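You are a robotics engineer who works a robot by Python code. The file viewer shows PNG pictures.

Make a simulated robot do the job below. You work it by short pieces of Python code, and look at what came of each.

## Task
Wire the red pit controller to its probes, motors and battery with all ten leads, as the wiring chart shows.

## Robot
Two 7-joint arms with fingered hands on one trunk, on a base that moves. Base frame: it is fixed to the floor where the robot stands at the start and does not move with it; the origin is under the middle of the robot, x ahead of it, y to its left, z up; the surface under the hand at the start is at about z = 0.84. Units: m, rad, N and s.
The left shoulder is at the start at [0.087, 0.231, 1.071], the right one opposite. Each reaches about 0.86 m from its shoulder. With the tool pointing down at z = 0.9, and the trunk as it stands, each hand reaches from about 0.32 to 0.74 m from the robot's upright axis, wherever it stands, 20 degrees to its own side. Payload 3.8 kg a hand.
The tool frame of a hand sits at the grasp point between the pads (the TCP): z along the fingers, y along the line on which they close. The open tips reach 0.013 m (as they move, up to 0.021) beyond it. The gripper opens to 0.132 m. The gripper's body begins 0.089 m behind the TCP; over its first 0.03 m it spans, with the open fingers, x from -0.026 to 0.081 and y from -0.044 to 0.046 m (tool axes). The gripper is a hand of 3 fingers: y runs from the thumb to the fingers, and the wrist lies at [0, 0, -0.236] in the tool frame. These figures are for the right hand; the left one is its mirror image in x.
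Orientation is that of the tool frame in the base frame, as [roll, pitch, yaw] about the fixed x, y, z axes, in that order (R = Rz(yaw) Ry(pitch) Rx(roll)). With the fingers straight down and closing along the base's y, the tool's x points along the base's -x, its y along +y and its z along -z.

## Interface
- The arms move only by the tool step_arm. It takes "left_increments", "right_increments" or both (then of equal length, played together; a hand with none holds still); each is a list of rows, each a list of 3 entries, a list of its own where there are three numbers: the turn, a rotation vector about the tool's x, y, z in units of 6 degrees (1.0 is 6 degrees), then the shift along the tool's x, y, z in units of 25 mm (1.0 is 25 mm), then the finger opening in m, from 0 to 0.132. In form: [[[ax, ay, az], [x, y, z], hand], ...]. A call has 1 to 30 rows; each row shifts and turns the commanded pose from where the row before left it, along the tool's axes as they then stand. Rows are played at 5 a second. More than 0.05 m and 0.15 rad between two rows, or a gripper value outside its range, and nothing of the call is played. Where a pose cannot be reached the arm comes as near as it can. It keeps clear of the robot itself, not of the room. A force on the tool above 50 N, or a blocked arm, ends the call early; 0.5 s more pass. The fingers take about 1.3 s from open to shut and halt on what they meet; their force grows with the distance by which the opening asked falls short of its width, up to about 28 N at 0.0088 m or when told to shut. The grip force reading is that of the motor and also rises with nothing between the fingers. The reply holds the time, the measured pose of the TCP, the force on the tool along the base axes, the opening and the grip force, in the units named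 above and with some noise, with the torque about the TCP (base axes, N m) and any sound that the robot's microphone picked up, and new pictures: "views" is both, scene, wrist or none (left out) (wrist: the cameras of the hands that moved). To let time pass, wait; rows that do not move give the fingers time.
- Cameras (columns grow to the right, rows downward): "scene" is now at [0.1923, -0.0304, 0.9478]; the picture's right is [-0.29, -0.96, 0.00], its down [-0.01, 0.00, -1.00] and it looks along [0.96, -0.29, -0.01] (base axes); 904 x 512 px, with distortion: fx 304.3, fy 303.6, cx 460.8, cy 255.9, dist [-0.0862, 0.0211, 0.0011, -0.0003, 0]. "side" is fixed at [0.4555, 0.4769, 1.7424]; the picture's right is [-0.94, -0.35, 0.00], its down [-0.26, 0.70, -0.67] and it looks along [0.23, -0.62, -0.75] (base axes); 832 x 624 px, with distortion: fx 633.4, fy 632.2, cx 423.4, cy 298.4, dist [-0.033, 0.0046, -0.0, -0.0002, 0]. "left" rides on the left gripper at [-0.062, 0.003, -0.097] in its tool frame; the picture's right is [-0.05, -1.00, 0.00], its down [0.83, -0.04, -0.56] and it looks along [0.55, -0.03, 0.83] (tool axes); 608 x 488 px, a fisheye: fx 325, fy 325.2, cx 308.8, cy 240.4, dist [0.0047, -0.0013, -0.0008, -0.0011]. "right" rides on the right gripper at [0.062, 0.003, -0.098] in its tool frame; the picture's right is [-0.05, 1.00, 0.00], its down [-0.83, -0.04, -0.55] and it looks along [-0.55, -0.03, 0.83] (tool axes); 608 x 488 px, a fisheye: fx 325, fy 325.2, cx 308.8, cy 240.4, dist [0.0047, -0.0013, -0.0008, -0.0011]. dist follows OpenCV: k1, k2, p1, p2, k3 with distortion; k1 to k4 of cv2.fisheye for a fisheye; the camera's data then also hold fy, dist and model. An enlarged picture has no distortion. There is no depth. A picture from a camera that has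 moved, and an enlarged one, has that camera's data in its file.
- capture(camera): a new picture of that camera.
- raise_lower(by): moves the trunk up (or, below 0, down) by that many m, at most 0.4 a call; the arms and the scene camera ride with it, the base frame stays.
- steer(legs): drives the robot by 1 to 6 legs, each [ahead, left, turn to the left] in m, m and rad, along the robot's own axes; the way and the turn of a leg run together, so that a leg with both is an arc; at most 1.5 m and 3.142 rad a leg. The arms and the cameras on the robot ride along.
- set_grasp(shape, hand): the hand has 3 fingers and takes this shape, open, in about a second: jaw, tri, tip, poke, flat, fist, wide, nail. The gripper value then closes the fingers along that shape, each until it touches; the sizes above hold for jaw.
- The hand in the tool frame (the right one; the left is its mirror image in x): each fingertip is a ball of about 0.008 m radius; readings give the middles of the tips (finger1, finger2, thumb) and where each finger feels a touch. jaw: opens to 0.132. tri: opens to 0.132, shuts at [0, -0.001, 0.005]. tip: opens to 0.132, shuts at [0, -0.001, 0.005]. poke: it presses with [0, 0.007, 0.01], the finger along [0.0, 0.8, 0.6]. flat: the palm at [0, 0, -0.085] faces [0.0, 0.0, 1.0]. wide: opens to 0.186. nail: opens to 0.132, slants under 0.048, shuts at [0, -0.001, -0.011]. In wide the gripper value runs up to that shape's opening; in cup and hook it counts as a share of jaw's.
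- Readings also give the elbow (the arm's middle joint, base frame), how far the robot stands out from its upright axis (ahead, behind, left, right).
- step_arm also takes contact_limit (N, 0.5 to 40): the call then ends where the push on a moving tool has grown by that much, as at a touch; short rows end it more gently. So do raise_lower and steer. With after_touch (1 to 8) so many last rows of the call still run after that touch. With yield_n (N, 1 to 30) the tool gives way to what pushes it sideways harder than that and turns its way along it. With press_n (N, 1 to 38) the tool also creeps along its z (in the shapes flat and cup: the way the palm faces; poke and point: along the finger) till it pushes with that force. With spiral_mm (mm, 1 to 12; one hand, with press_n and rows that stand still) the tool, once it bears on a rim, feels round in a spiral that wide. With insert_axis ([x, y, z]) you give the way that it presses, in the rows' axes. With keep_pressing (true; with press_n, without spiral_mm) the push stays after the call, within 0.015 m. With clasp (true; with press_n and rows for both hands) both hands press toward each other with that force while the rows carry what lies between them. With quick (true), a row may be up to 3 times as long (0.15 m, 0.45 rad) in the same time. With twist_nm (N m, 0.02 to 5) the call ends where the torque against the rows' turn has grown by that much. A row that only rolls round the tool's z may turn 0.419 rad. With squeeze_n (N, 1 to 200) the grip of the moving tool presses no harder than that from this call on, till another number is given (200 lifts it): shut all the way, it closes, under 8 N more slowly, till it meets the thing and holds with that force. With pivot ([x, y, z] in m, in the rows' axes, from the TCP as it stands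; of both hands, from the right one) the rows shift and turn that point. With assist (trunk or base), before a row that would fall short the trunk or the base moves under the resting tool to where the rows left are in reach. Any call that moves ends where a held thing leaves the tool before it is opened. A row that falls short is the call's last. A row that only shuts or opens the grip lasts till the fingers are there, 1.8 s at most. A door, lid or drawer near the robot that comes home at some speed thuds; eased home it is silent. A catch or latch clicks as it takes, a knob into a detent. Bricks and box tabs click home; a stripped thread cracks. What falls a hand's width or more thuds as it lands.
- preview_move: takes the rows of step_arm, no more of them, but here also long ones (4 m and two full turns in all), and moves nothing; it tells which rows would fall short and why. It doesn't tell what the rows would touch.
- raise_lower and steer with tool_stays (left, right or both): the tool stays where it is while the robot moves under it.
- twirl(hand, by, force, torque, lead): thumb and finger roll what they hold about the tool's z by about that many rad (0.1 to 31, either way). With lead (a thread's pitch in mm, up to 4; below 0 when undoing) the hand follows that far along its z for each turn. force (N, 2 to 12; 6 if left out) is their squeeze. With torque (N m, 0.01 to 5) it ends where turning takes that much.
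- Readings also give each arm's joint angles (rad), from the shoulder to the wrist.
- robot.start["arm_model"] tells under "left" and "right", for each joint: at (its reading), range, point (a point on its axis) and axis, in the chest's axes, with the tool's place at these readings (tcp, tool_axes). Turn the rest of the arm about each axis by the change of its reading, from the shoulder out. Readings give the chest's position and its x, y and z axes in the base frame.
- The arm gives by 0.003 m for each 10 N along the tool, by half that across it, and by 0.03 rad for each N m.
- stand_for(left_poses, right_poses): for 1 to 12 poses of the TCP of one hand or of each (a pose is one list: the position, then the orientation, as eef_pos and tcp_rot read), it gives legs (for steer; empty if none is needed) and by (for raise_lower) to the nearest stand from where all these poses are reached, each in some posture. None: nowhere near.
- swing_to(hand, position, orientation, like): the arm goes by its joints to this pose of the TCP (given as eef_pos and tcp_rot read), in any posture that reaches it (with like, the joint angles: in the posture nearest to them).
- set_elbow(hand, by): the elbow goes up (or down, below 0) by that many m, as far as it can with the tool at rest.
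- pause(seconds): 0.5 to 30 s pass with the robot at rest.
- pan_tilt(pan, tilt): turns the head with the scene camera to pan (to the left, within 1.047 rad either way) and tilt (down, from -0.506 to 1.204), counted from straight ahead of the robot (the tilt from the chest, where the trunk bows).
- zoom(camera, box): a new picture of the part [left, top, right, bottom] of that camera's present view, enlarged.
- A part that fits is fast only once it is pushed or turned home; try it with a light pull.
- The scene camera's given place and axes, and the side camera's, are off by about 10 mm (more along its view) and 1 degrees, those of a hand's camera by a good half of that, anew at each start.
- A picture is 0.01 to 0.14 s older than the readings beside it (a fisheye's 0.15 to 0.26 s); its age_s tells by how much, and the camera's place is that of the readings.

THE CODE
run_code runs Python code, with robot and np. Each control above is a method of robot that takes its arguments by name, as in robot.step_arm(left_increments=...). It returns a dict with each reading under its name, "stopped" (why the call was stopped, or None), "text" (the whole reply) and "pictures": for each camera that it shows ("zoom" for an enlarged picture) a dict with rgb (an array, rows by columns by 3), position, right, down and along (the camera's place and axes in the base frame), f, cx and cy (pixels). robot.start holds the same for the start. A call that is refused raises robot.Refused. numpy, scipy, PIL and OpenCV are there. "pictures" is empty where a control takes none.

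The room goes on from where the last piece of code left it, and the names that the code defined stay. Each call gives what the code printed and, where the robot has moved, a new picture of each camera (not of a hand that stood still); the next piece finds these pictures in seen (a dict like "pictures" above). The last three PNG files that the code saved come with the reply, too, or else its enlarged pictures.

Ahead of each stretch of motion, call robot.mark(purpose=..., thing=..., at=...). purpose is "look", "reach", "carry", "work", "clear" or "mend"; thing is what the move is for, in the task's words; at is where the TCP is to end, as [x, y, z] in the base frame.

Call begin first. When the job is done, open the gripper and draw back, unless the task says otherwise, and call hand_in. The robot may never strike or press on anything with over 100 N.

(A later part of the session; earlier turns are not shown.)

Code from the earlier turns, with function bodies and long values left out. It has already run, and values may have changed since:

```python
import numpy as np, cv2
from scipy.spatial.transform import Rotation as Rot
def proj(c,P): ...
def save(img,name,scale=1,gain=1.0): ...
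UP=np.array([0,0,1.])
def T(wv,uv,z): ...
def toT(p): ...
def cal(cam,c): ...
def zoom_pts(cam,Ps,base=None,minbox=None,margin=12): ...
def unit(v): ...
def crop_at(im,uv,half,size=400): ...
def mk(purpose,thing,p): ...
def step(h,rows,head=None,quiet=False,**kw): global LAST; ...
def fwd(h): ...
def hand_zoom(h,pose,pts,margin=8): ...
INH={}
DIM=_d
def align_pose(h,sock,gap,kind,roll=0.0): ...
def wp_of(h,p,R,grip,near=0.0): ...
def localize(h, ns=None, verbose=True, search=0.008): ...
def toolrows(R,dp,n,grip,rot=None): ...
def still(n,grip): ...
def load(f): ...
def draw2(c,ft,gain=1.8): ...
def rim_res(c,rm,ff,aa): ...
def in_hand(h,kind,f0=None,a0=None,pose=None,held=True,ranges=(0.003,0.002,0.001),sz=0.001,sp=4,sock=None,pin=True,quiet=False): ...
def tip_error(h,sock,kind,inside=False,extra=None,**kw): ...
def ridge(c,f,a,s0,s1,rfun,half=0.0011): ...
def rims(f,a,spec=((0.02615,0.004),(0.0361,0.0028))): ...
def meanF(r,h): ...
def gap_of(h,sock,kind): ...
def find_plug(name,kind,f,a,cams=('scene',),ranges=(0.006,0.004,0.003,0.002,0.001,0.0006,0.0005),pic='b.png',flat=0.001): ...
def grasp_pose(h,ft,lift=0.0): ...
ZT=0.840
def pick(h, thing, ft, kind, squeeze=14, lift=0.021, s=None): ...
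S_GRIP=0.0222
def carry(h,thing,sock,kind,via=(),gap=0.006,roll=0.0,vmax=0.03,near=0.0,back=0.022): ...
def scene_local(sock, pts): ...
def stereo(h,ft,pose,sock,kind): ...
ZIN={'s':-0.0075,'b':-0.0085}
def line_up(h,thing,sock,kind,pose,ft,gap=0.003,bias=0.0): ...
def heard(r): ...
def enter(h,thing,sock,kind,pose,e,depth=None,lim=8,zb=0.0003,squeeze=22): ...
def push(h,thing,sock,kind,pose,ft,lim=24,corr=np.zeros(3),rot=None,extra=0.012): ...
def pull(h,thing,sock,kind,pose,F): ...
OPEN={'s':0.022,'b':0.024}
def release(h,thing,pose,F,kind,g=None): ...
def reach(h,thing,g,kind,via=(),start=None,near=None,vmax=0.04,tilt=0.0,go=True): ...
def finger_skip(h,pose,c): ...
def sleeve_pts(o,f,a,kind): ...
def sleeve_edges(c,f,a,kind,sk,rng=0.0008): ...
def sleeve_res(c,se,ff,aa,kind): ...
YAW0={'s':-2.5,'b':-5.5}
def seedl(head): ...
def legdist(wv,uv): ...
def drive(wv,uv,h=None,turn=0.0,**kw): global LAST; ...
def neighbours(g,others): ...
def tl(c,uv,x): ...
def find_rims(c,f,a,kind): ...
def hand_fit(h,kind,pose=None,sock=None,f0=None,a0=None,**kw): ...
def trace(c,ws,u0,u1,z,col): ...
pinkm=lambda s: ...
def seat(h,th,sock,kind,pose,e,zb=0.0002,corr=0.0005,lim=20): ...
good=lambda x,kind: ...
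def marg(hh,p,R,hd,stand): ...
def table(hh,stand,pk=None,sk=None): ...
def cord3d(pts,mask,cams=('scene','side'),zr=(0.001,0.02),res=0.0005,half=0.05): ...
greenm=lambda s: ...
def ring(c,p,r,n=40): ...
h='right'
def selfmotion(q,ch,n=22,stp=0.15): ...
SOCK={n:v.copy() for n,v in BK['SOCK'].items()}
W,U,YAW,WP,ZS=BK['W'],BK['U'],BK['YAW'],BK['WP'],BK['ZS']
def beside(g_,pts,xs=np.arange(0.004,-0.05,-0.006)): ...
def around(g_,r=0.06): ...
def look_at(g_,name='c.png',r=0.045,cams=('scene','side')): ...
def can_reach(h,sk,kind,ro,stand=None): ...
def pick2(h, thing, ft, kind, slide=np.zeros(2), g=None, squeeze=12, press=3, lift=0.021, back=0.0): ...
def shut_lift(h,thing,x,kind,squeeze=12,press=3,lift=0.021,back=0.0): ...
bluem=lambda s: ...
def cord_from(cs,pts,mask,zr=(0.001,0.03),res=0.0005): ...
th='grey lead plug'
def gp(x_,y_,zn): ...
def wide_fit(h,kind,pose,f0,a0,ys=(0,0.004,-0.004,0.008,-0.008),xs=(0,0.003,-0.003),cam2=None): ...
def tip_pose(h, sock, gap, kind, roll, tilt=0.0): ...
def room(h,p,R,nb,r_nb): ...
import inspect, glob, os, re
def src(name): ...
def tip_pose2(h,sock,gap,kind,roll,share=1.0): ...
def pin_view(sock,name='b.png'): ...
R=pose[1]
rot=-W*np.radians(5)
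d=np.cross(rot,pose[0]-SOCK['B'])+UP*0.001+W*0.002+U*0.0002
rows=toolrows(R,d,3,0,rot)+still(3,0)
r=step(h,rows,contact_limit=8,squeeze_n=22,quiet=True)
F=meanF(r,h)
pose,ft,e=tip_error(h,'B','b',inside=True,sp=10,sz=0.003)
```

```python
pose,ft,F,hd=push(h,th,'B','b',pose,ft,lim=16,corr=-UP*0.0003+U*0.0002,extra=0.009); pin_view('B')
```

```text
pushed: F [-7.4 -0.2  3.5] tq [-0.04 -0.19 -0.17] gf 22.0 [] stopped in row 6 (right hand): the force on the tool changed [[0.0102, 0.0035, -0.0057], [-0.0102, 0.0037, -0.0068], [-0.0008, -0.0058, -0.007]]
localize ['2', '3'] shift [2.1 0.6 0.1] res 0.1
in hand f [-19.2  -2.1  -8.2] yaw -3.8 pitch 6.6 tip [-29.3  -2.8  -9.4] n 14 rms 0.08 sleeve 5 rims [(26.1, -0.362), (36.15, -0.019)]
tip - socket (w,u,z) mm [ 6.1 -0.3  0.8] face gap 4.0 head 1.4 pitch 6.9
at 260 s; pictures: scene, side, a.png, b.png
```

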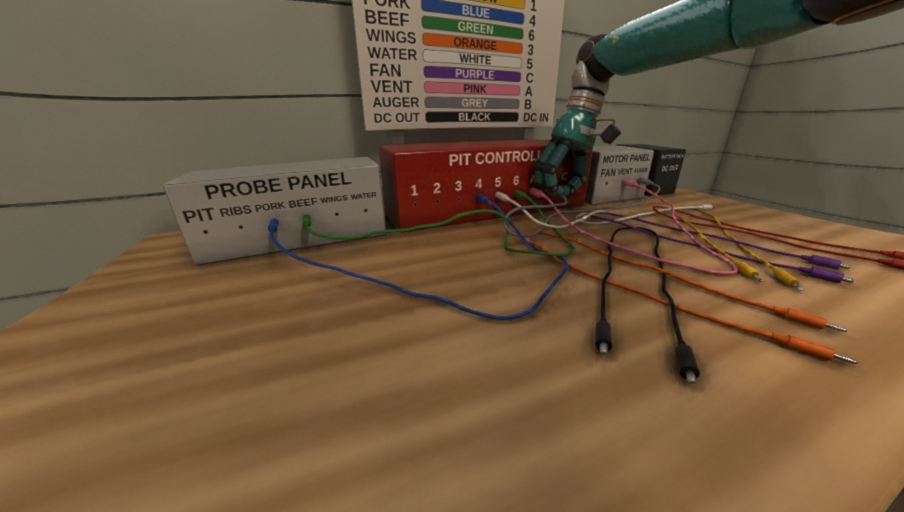

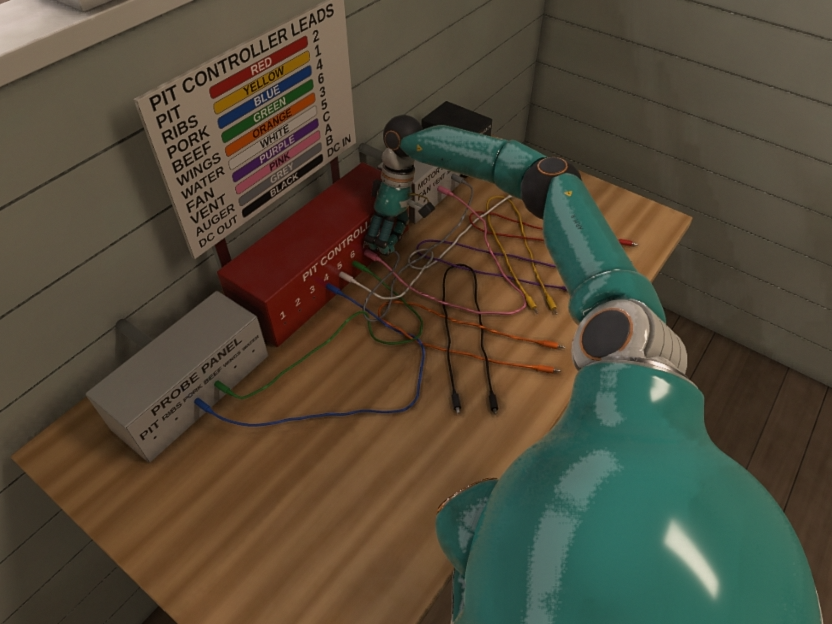

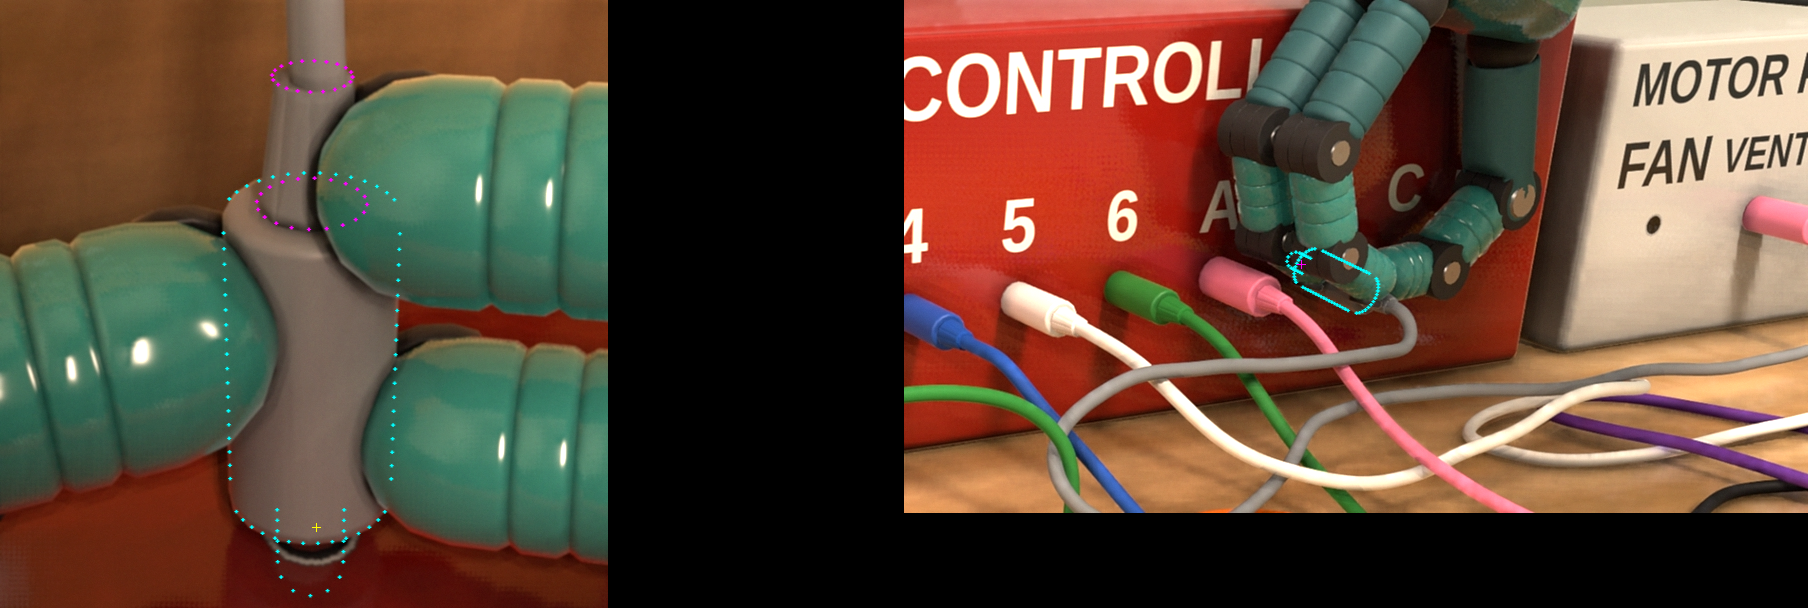

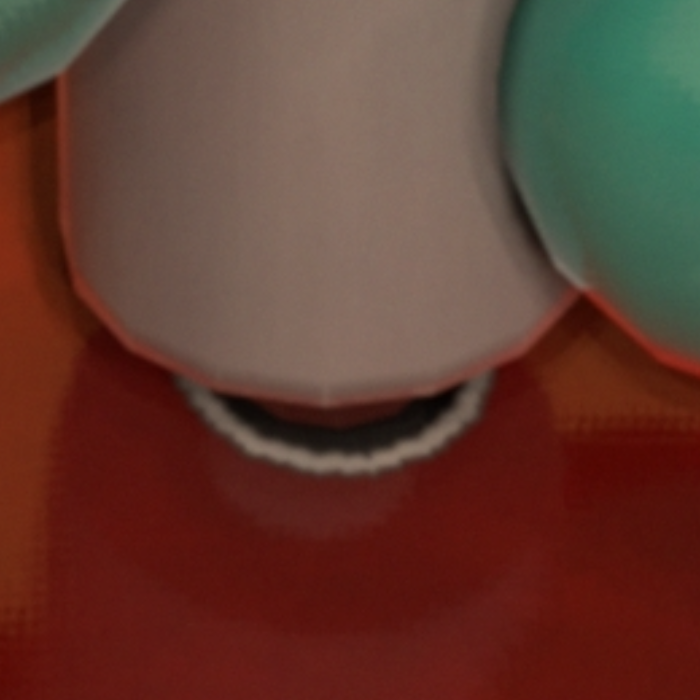

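```python
a=zoom_pts('scene',[SOCK['B']+UP*0.11+U*0.02,SOCK['B']-W*0.03-UP*0.01-U*0.07]); b=zoom_pts('side',[SOCK['A']+UP*0.03+U*0.03,SOCK['B']-W*0.06-UP*0.02-U*0.03,SOCK['B']+UP*0.12])
save(a['rgb'],'a.png'); save(b['rgb'],'b.png')
print(toT(pose[0]),np.round([toT(pose[1][:,i]) for i in range(3)],3), wp_of(h,pose[0],pose[1],0))
print(ZIN,YAW0,S_GRIP,OPEN)
p_,R_=pose
sv=INH[h]; INH[h]=(fwd(h)*0.0222+np.array([0,-0.003,ZIN['b']]),unit(fwd(h)+[0,np.radians(YAW0['b']),0])); ps_,Rs_=align_pose(h,'B',-DIM['b']['Lp']+0.004,'b',13); INH[h]=sv
print(toT(ps_),np.round([toT(Rs_[:,i]) for i in range(3)],3),room(h,ps_,Rs_,'A',0.0065))
```

```text
[ 0.8863 -0.0918  0.8765] [[-0.992 -0.119 -0.027]
 [-0.122  0.957  0.264]
 [-0.006  0.265 -0.964]] (array([ 0.8235, -0.3403,  0.8765]), np.float64(7.281850672509791), np.float64(1.641914588453374), 0, array([-0.2666,  0.001 ,  0.0075]))
{'s': -0.0075, 'b': -0.0085} {'s': -2.5, 'b': -5.5} 0.0222 {'s': 0.022, 'b': 0.024}
[ 0.8832 -0.0904  0.8767] [[-0.995 -0.093 -0.021]
 [-0.096  0.97   0.224]
 [-0.     0.225 -0.974]] [np.float64(3.8), np.float64(3.9), np.float64(4.6), np.float64(57.1), np.float64(47.3)]
at 260 s; pictures: a.png, b.png
```

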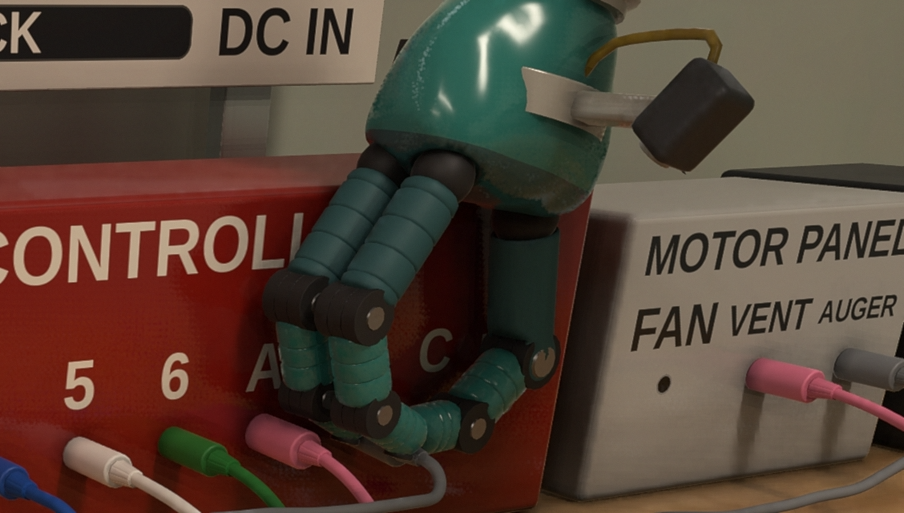

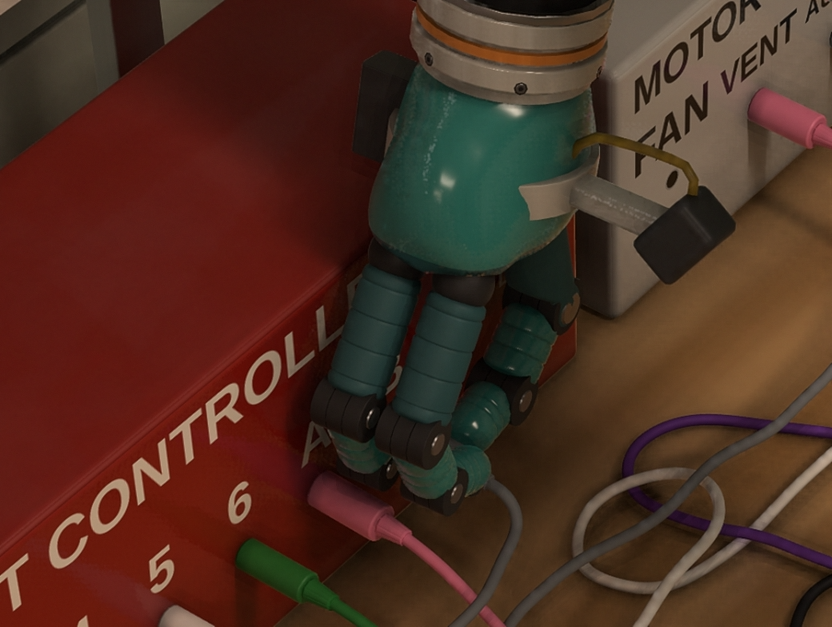

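```python
R=pose[1]; mk('mend',th+', fresh grip in B',ps_)
rot=Rot.from_matrix(Rs_@R.T).as_rotvec(); d=ps_-pose[0]+W*(-0.0015)
print(np.round(toT(d)*1e3,1),np.round(np.degrees(toT(rot)),1))
rows=toolrows(R,-W*0.002,1,0.016)+toolrows(R,d+W*0.002,2,0.016,rot)+still(2,0.016)
r=step(h,rows,quiet=True); F=meanF(r,h); print('F',np.round(F,1),r[h+'_width'],r['stopped'],r.get(h+'_touch'),heard(r))
INH[h]=(fwd(h)*0.0222+np.array([0,-0.003,ZIN['b']]),unit(fwd(h)+[0,np.radians(YAW0['b']),-0.07]))
pose,ft,e=tip_error(h,'B','b',inside=True,sp=10,sz=0.005); print(toT(pose[0]),toT(ps_))
```

```text
[-4.6  1.4  0.2] [-2.4  0.  -1.6]
F [-0.2 -0.   0. ] 0.0159 None [None, [-0.0126, 0.0305, -0.0068], None] []
localize ['3'] shift [ 1.8 -0.9 -0.1] res 0.0
in hand f [-22.3  -3.1  -9.2] yaw -7.8 pitch 0.9 tip [-32.4  -4.5  -9.4] n 50 rms 0.13 sleeve 10 rims [(26.05, -0.541), (36.2, -0.025)]
tip - socket (w,u,z) mm [ 5.8 -1.5  0.3] face gap 4.3 head -2.2 pitch 0.1
[ 0.8826 -0.0913  0.8764] [ 0.8832 -0.0904  0.8767]
at 262 s; pictures: scene, right, side, a.png
```

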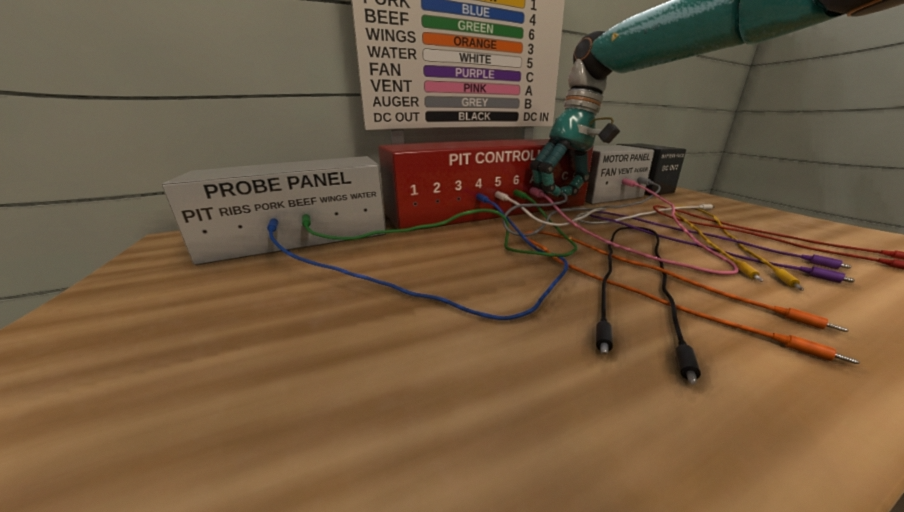

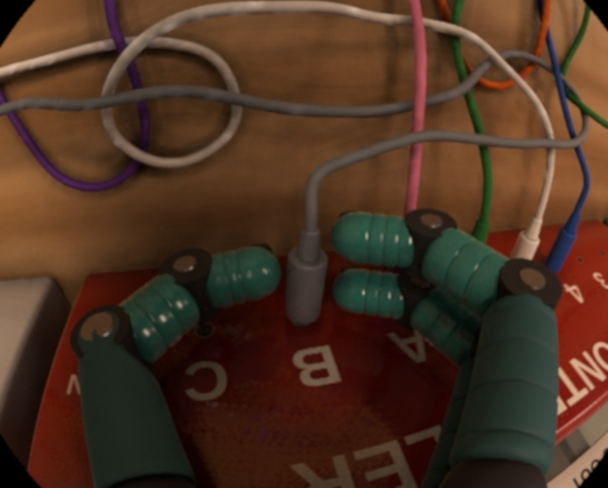

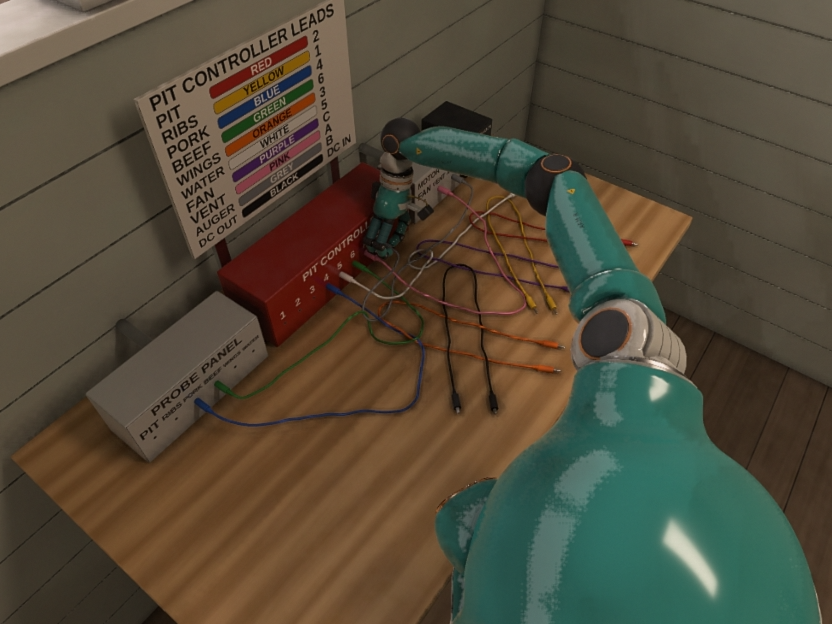

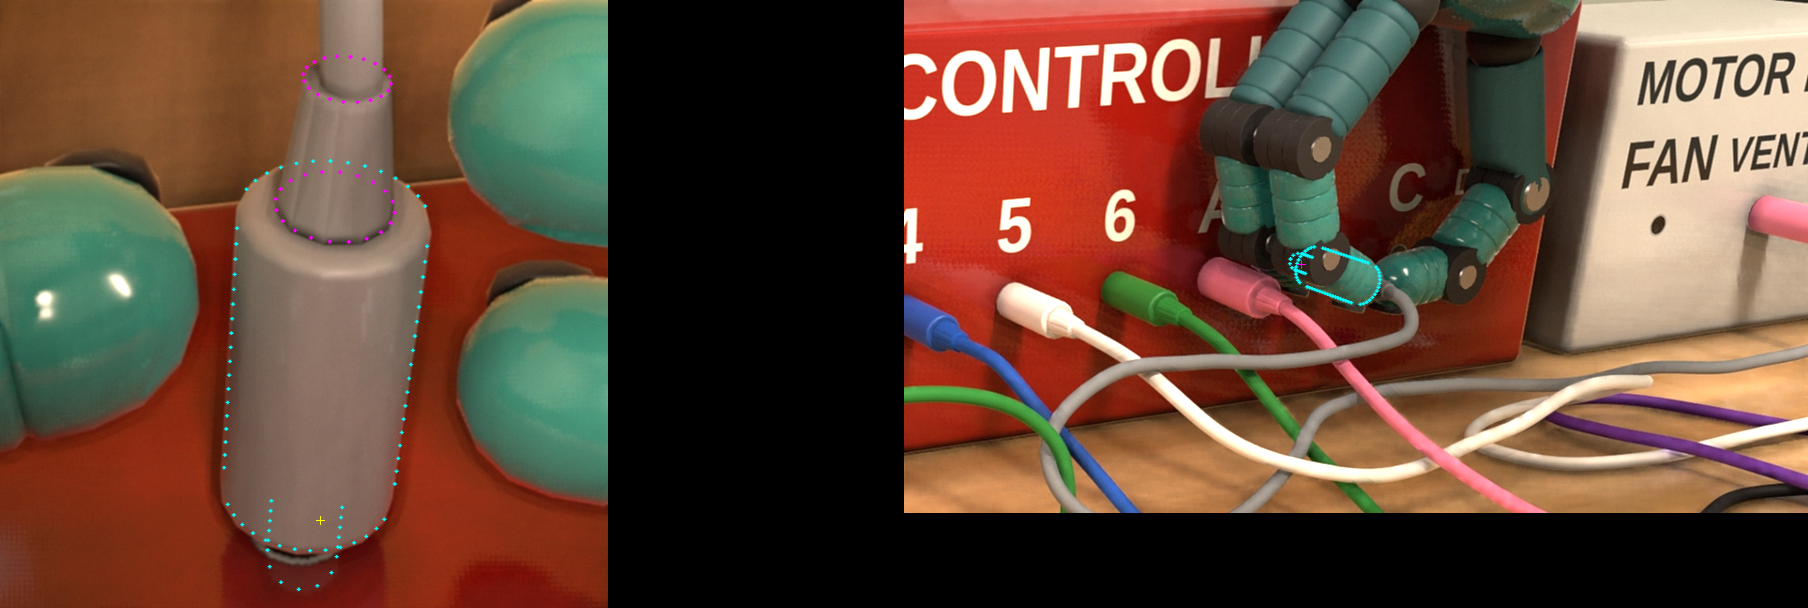

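```python
mk('work',th+' into B',pose[0]+W*0.004)
r=step(h,still(5,0),squeeze_n=22,quiet=True); F=meanF(r,h); print('F',np.round(F,1),r[h+'_width'],r[h+'_gripper_force'],r.get(h+'_touch'))
INH[h]=(ft['ft'],ft['at'])
pose,ft,e=tip_error(h,'B','b',inside=True,sp=10,sz=0.004); INH[h]=(ft['ft'],ft['at'])
if np.hypot(F[1],F[2])<4 and r[h+'_gripper_force']>15:
    pose,ft,F,hd=push(h,th,'B','b',pose,ft,lim=20,corr=UP*(0.0005+F[2]/4000)+U*F[1]/4000)
    if hd: ok,pose,F=pull(h,th,'B','b',pose,F); print(ok)
```

```text
F [-0.3 -0.1  0.4] 0.0062 21.8 [[0.0112, 0.0046, -0.0113], [-0.0116, 0.0047, -0.0104], [-0.0011, -0.0073, -0.0114]]
localize ['3'] shift [ 1.7 -0.7  0.2] res 0.0
in hand f [-24.4  -2.8  -8.4] yaw 2.1 pitch 3.4 tip [-34.5  -2.5  -9. ] n 15 rms 0.15 sleeve 2 rims [(26.2, -0.064)]
tip - socket (w,u,z) mm [7.4 0.7 0.6] face gap 2.7 head 6.8 pitch 4.7
pushed: F [-9.  -0.1  2.7] tq [ 0.03 -0.26 -0.1 ] gf 22.2 ['heard: snap'] stopped in row 8 (right hand): the force on the tool changed [[0.0114, 0.004, -0.011], [-0.0108, 0.0053, -0.0106], [-0.0011, -0.0069, -0.0107]]
localize ['3'] shift [ 2.1 -0.8  0.2] res 0.0
in hand f [-21.8  -2.2  -9.5] yaw -1.0 pitch 0.8 tip [-32.   -2.3  -9.6] n 16 rms 0.07 sleeve 0 rims [(26.15, -0.193)]
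tip - socket (w,u,z) mm [10.4  0.4  0.2] face gap -0.3 head 4.0 pitch 1.8
pull F [ 5.6 -0.6  1.8] gap -0.8 []
True
at 268 s; pictures: scene, right, side, a.png
```

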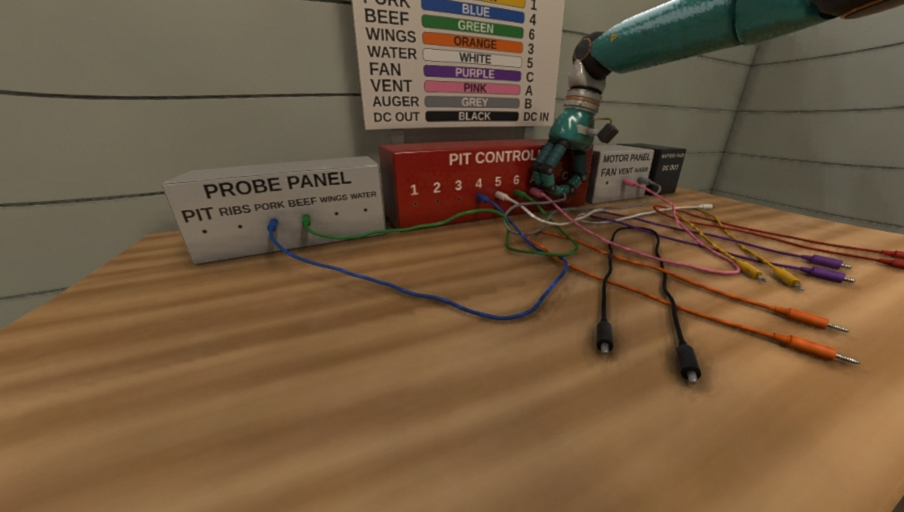

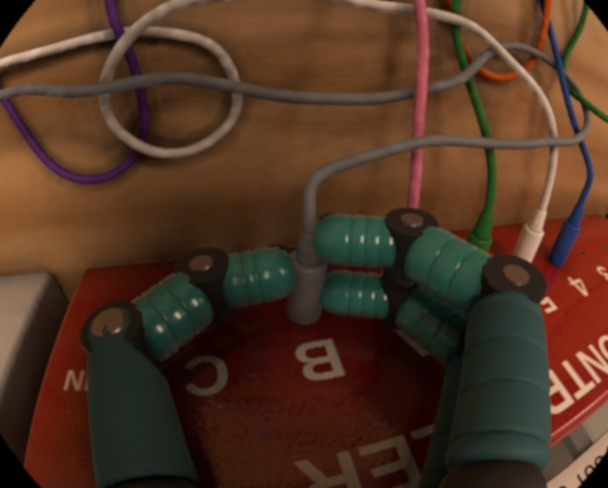

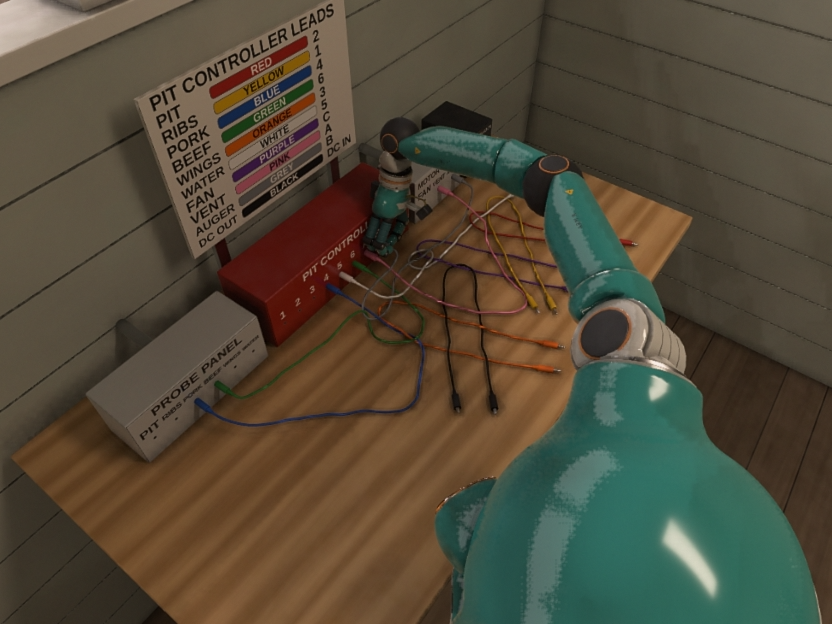

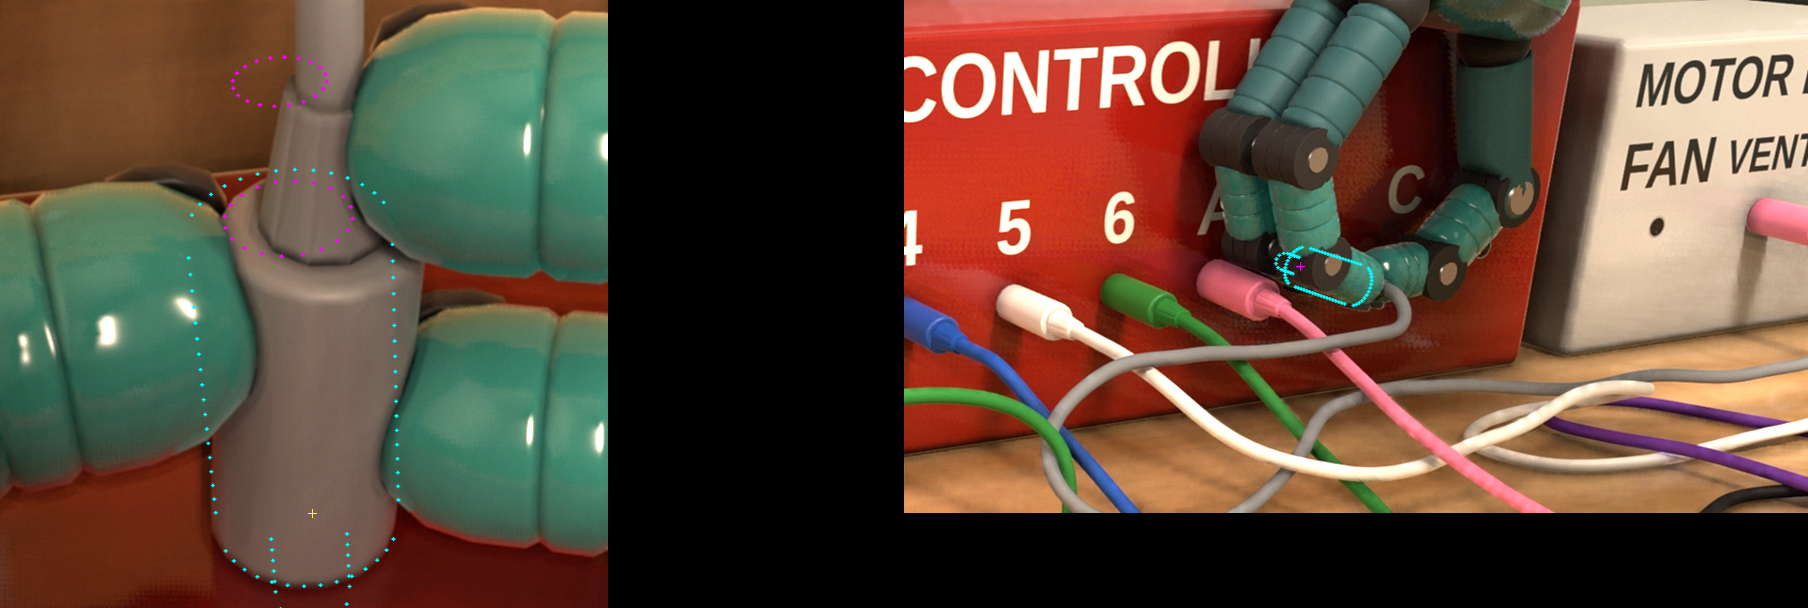

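```python
DONE=globals().get('DONE',[]); 
z1=cal('side',zoom_pts('side',[T(0.88,-0.15,ZT),T(0.62,-0.15,ZT),T(0.88,-0.47,ZT),T(0.62,-0.47,ZT)]))
z2=cal('side',zoom_pts('side',[T(0.88,0.12,ZT),T(0.66,0.12,ZT),T(0.88,-0.12,ZT),T(0.66,-0.12,ZT)]))
z3=cal('scene',zoom_pts('scene',[T(0.85,-0.15,ZT),T(0.66,-0.25,ZT),T(0.85,-0.47,ZT+0.04),T(0.66,-0.47,ZT)]))
br=lambda im,k=1.5: np.clip(im.astype(float)*k,0,255).astype(np.uint8)
save(cv2.resize(br(z1['rgb']),None,fx=1.5,fy=1.5),'a.png'); save(cv2.resize(br(z2['rgb']),None,fx=1.5,fy=1.5),'b.png'); save(cv2.resize(br(z3['rgb']),None,fx=1.5,fy=1.5),'c.png')
```

```text
at 268 s; pictures: a.png, b.png, c.png
```

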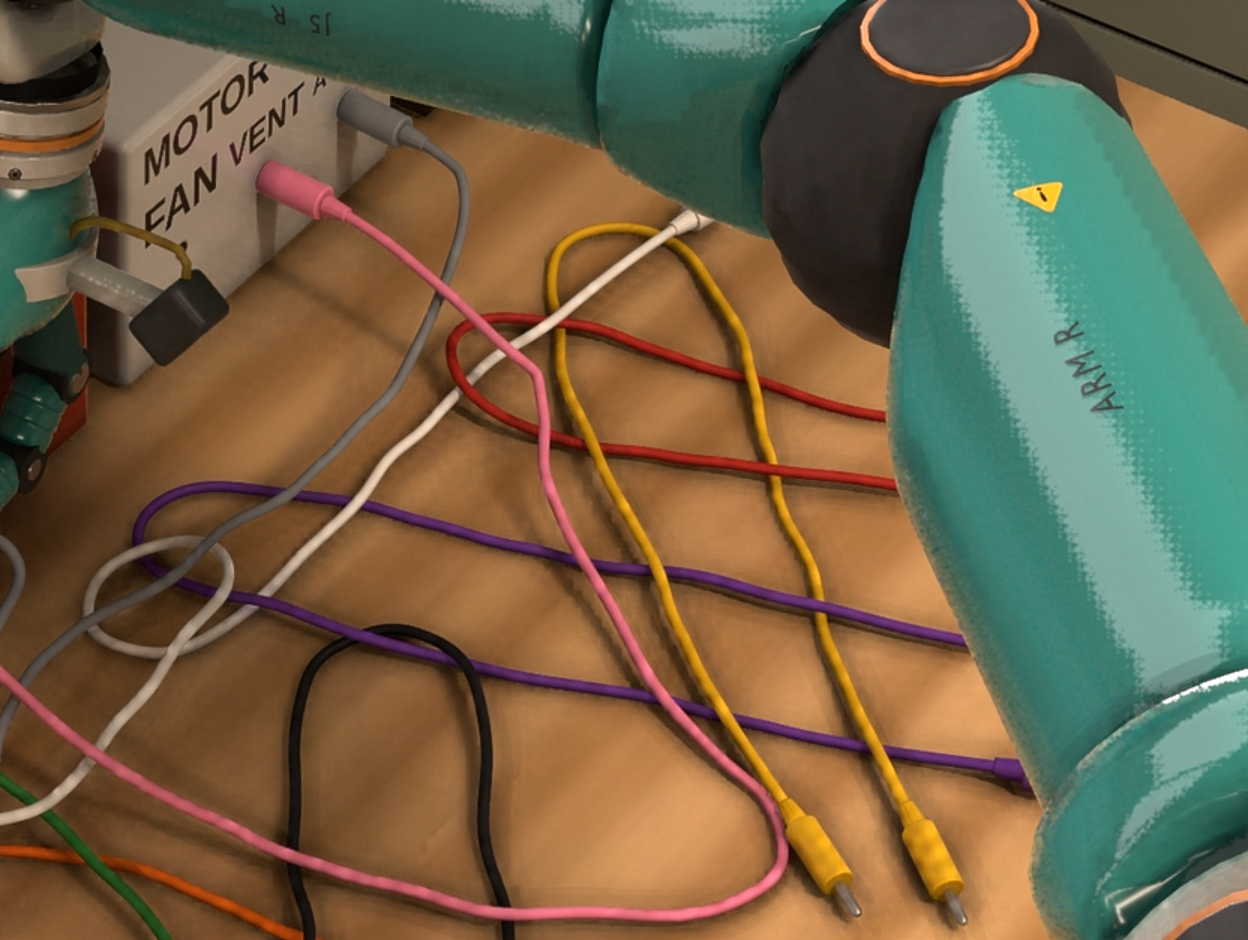

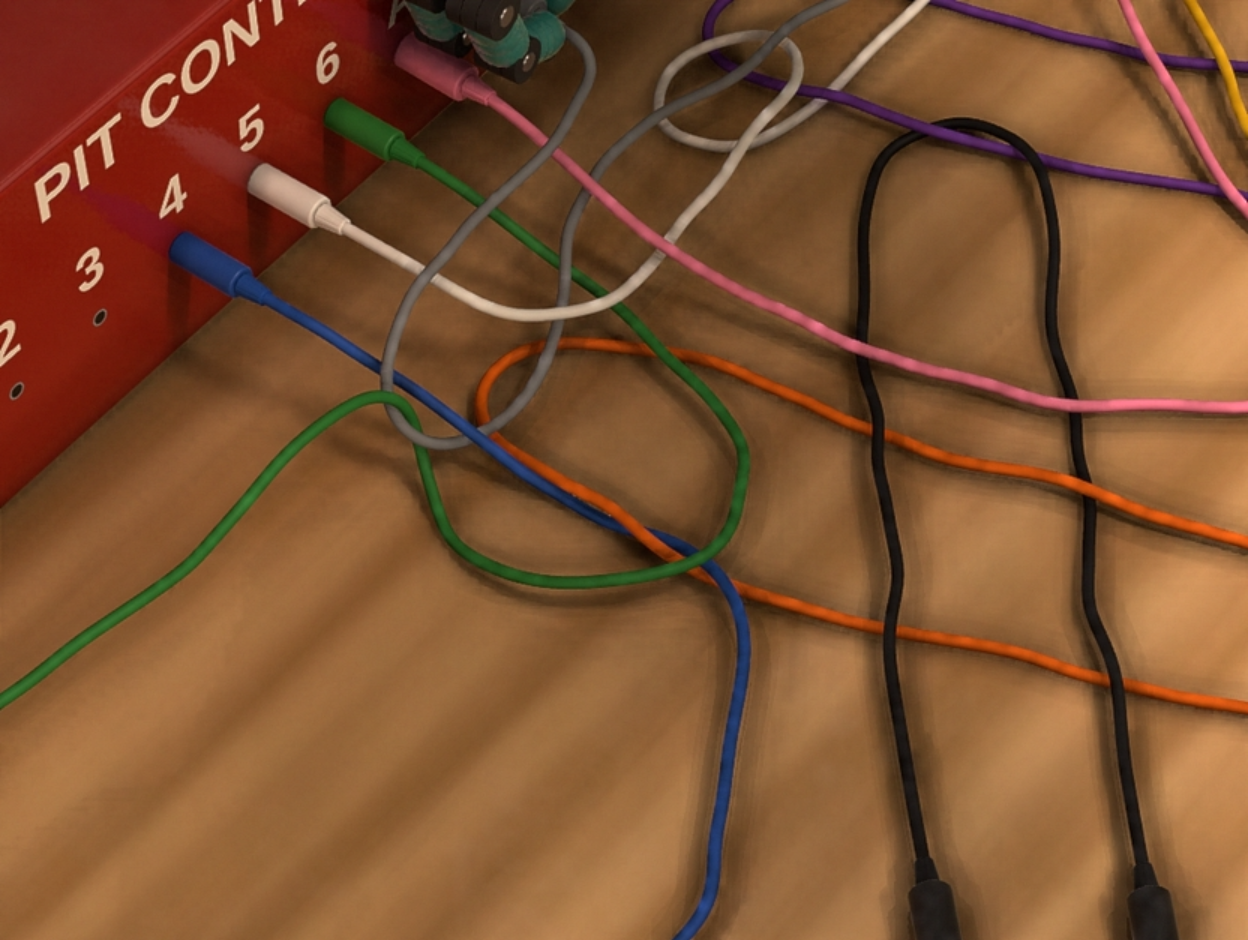

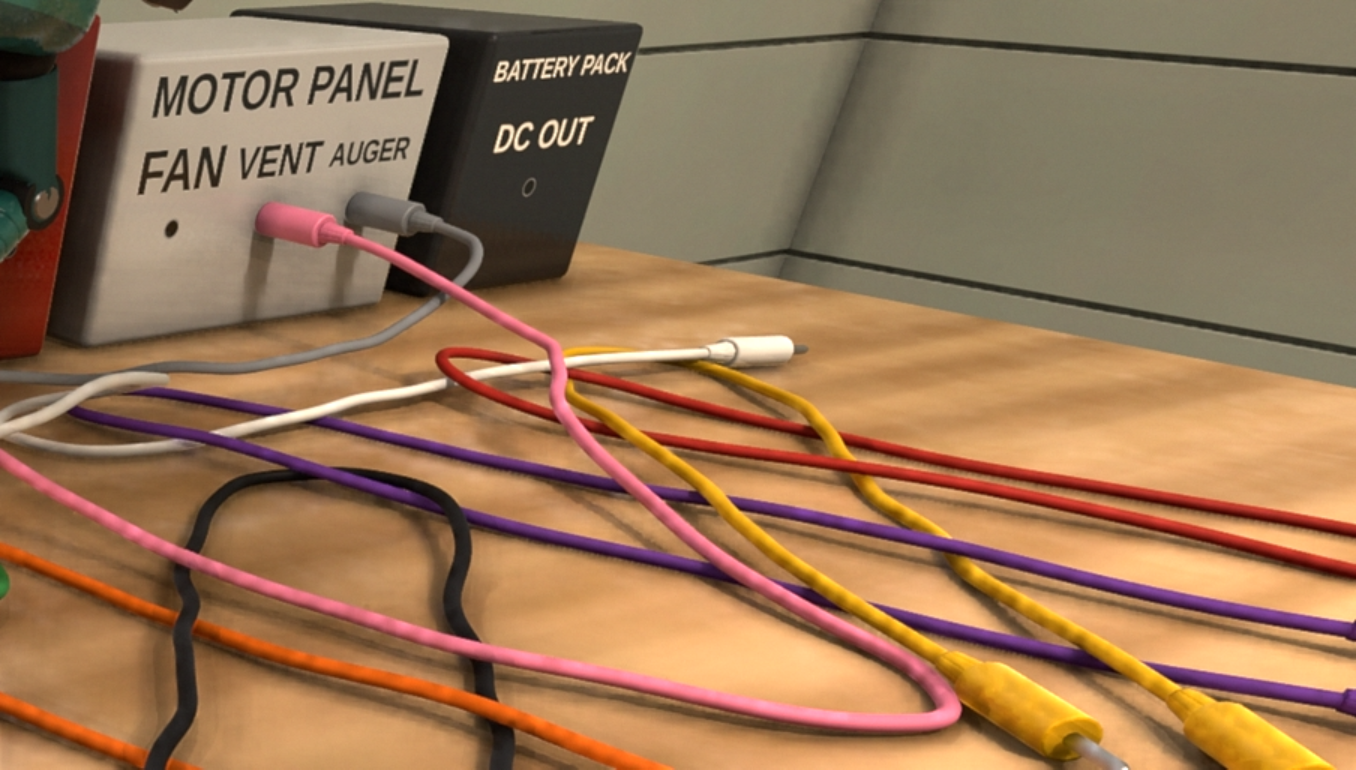

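```python
import time
fs=sorted(os.listdir('pics')); print(len(fs)); print(fs[:20]); print(fs[-10:])
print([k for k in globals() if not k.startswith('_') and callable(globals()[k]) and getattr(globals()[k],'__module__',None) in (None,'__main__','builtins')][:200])
```

```text
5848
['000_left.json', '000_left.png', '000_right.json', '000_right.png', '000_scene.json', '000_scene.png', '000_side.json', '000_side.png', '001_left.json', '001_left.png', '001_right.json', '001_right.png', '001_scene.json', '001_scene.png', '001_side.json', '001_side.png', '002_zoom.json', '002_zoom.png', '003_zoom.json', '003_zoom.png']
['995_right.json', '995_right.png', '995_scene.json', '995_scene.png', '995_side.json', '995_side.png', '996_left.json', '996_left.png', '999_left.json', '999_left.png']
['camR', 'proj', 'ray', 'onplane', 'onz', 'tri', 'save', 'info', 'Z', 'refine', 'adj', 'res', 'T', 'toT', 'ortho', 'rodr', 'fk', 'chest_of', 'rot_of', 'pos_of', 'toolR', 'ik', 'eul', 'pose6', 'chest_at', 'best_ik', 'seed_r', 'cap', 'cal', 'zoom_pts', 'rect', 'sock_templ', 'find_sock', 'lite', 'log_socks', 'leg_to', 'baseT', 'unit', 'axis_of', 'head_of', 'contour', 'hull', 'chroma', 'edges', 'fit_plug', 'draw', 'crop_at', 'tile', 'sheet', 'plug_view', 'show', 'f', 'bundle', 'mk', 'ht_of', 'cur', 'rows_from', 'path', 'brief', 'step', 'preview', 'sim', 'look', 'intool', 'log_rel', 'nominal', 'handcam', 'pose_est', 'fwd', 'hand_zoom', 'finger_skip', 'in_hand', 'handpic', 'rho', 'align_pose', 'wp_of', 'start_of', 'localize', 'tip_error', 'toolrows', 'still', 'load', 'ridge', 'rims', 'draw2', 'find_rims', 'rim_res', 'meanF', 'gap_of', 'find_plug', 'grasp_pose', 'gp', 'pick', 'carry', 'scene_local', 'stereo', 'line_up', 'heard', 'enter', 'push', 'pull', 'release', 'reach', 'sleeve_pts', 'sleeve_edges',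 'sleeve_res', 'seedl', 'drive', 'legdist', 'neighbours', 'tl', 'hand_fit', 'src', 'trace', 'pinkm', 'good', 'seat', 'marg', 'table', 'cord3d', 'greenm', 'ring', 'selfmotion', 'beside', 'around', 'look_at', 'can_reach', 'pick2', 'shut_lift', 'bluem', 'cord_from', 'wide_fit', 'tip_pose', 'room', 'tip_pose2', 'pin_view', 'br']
at 268 s; pictures: none, as the robot has not moved
```

```python
sides=sorted([f for f in fs if f.endswith('_side.png')],key=lambda s:int(s.split('_')[0])); print(len(sides))
import json
print(open('pics/'+sides[0].replace('png','json')).read()[:600])
ims=[]
idx=np.linspace(0,len(sides)-1,24).astype(int)
for i in idx:
    im=cv2.imread('pics/'+sides[i])[:,:,::-1][150:450,280:700]; im=br(im,1.4).copy(); cv2.putText(im,sides[i].split('_')[0],(5,20),0,0.7,(255,255,0),2); ims.append(im)
save(np.vstack([np.hstack(ims[i:i+4]) for i in range(0,12,4)]),'a.png'); save(np.vstack([np.hstack(ims[i:i+4]) for i in range(12,24,4)]),'b.png')
```

```text
161
{"position": [0.4555, 0.4769, 1.7424], "right": [-0.9378, -0.3472, 0.0], "down": [-0.2589, 0.6991, -0.6665], "along": [0.2314, -0.625, -0.7455], "f": 633.4, "cx": 423.4, "cy": 298.4, "fy": 632.2, "dist": [-0.033, 0.0046, -0.0, -0.0002, 0], "model": "radial", "age_s": 0.097}
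at 268 s; pictures: a.png, b.png
```

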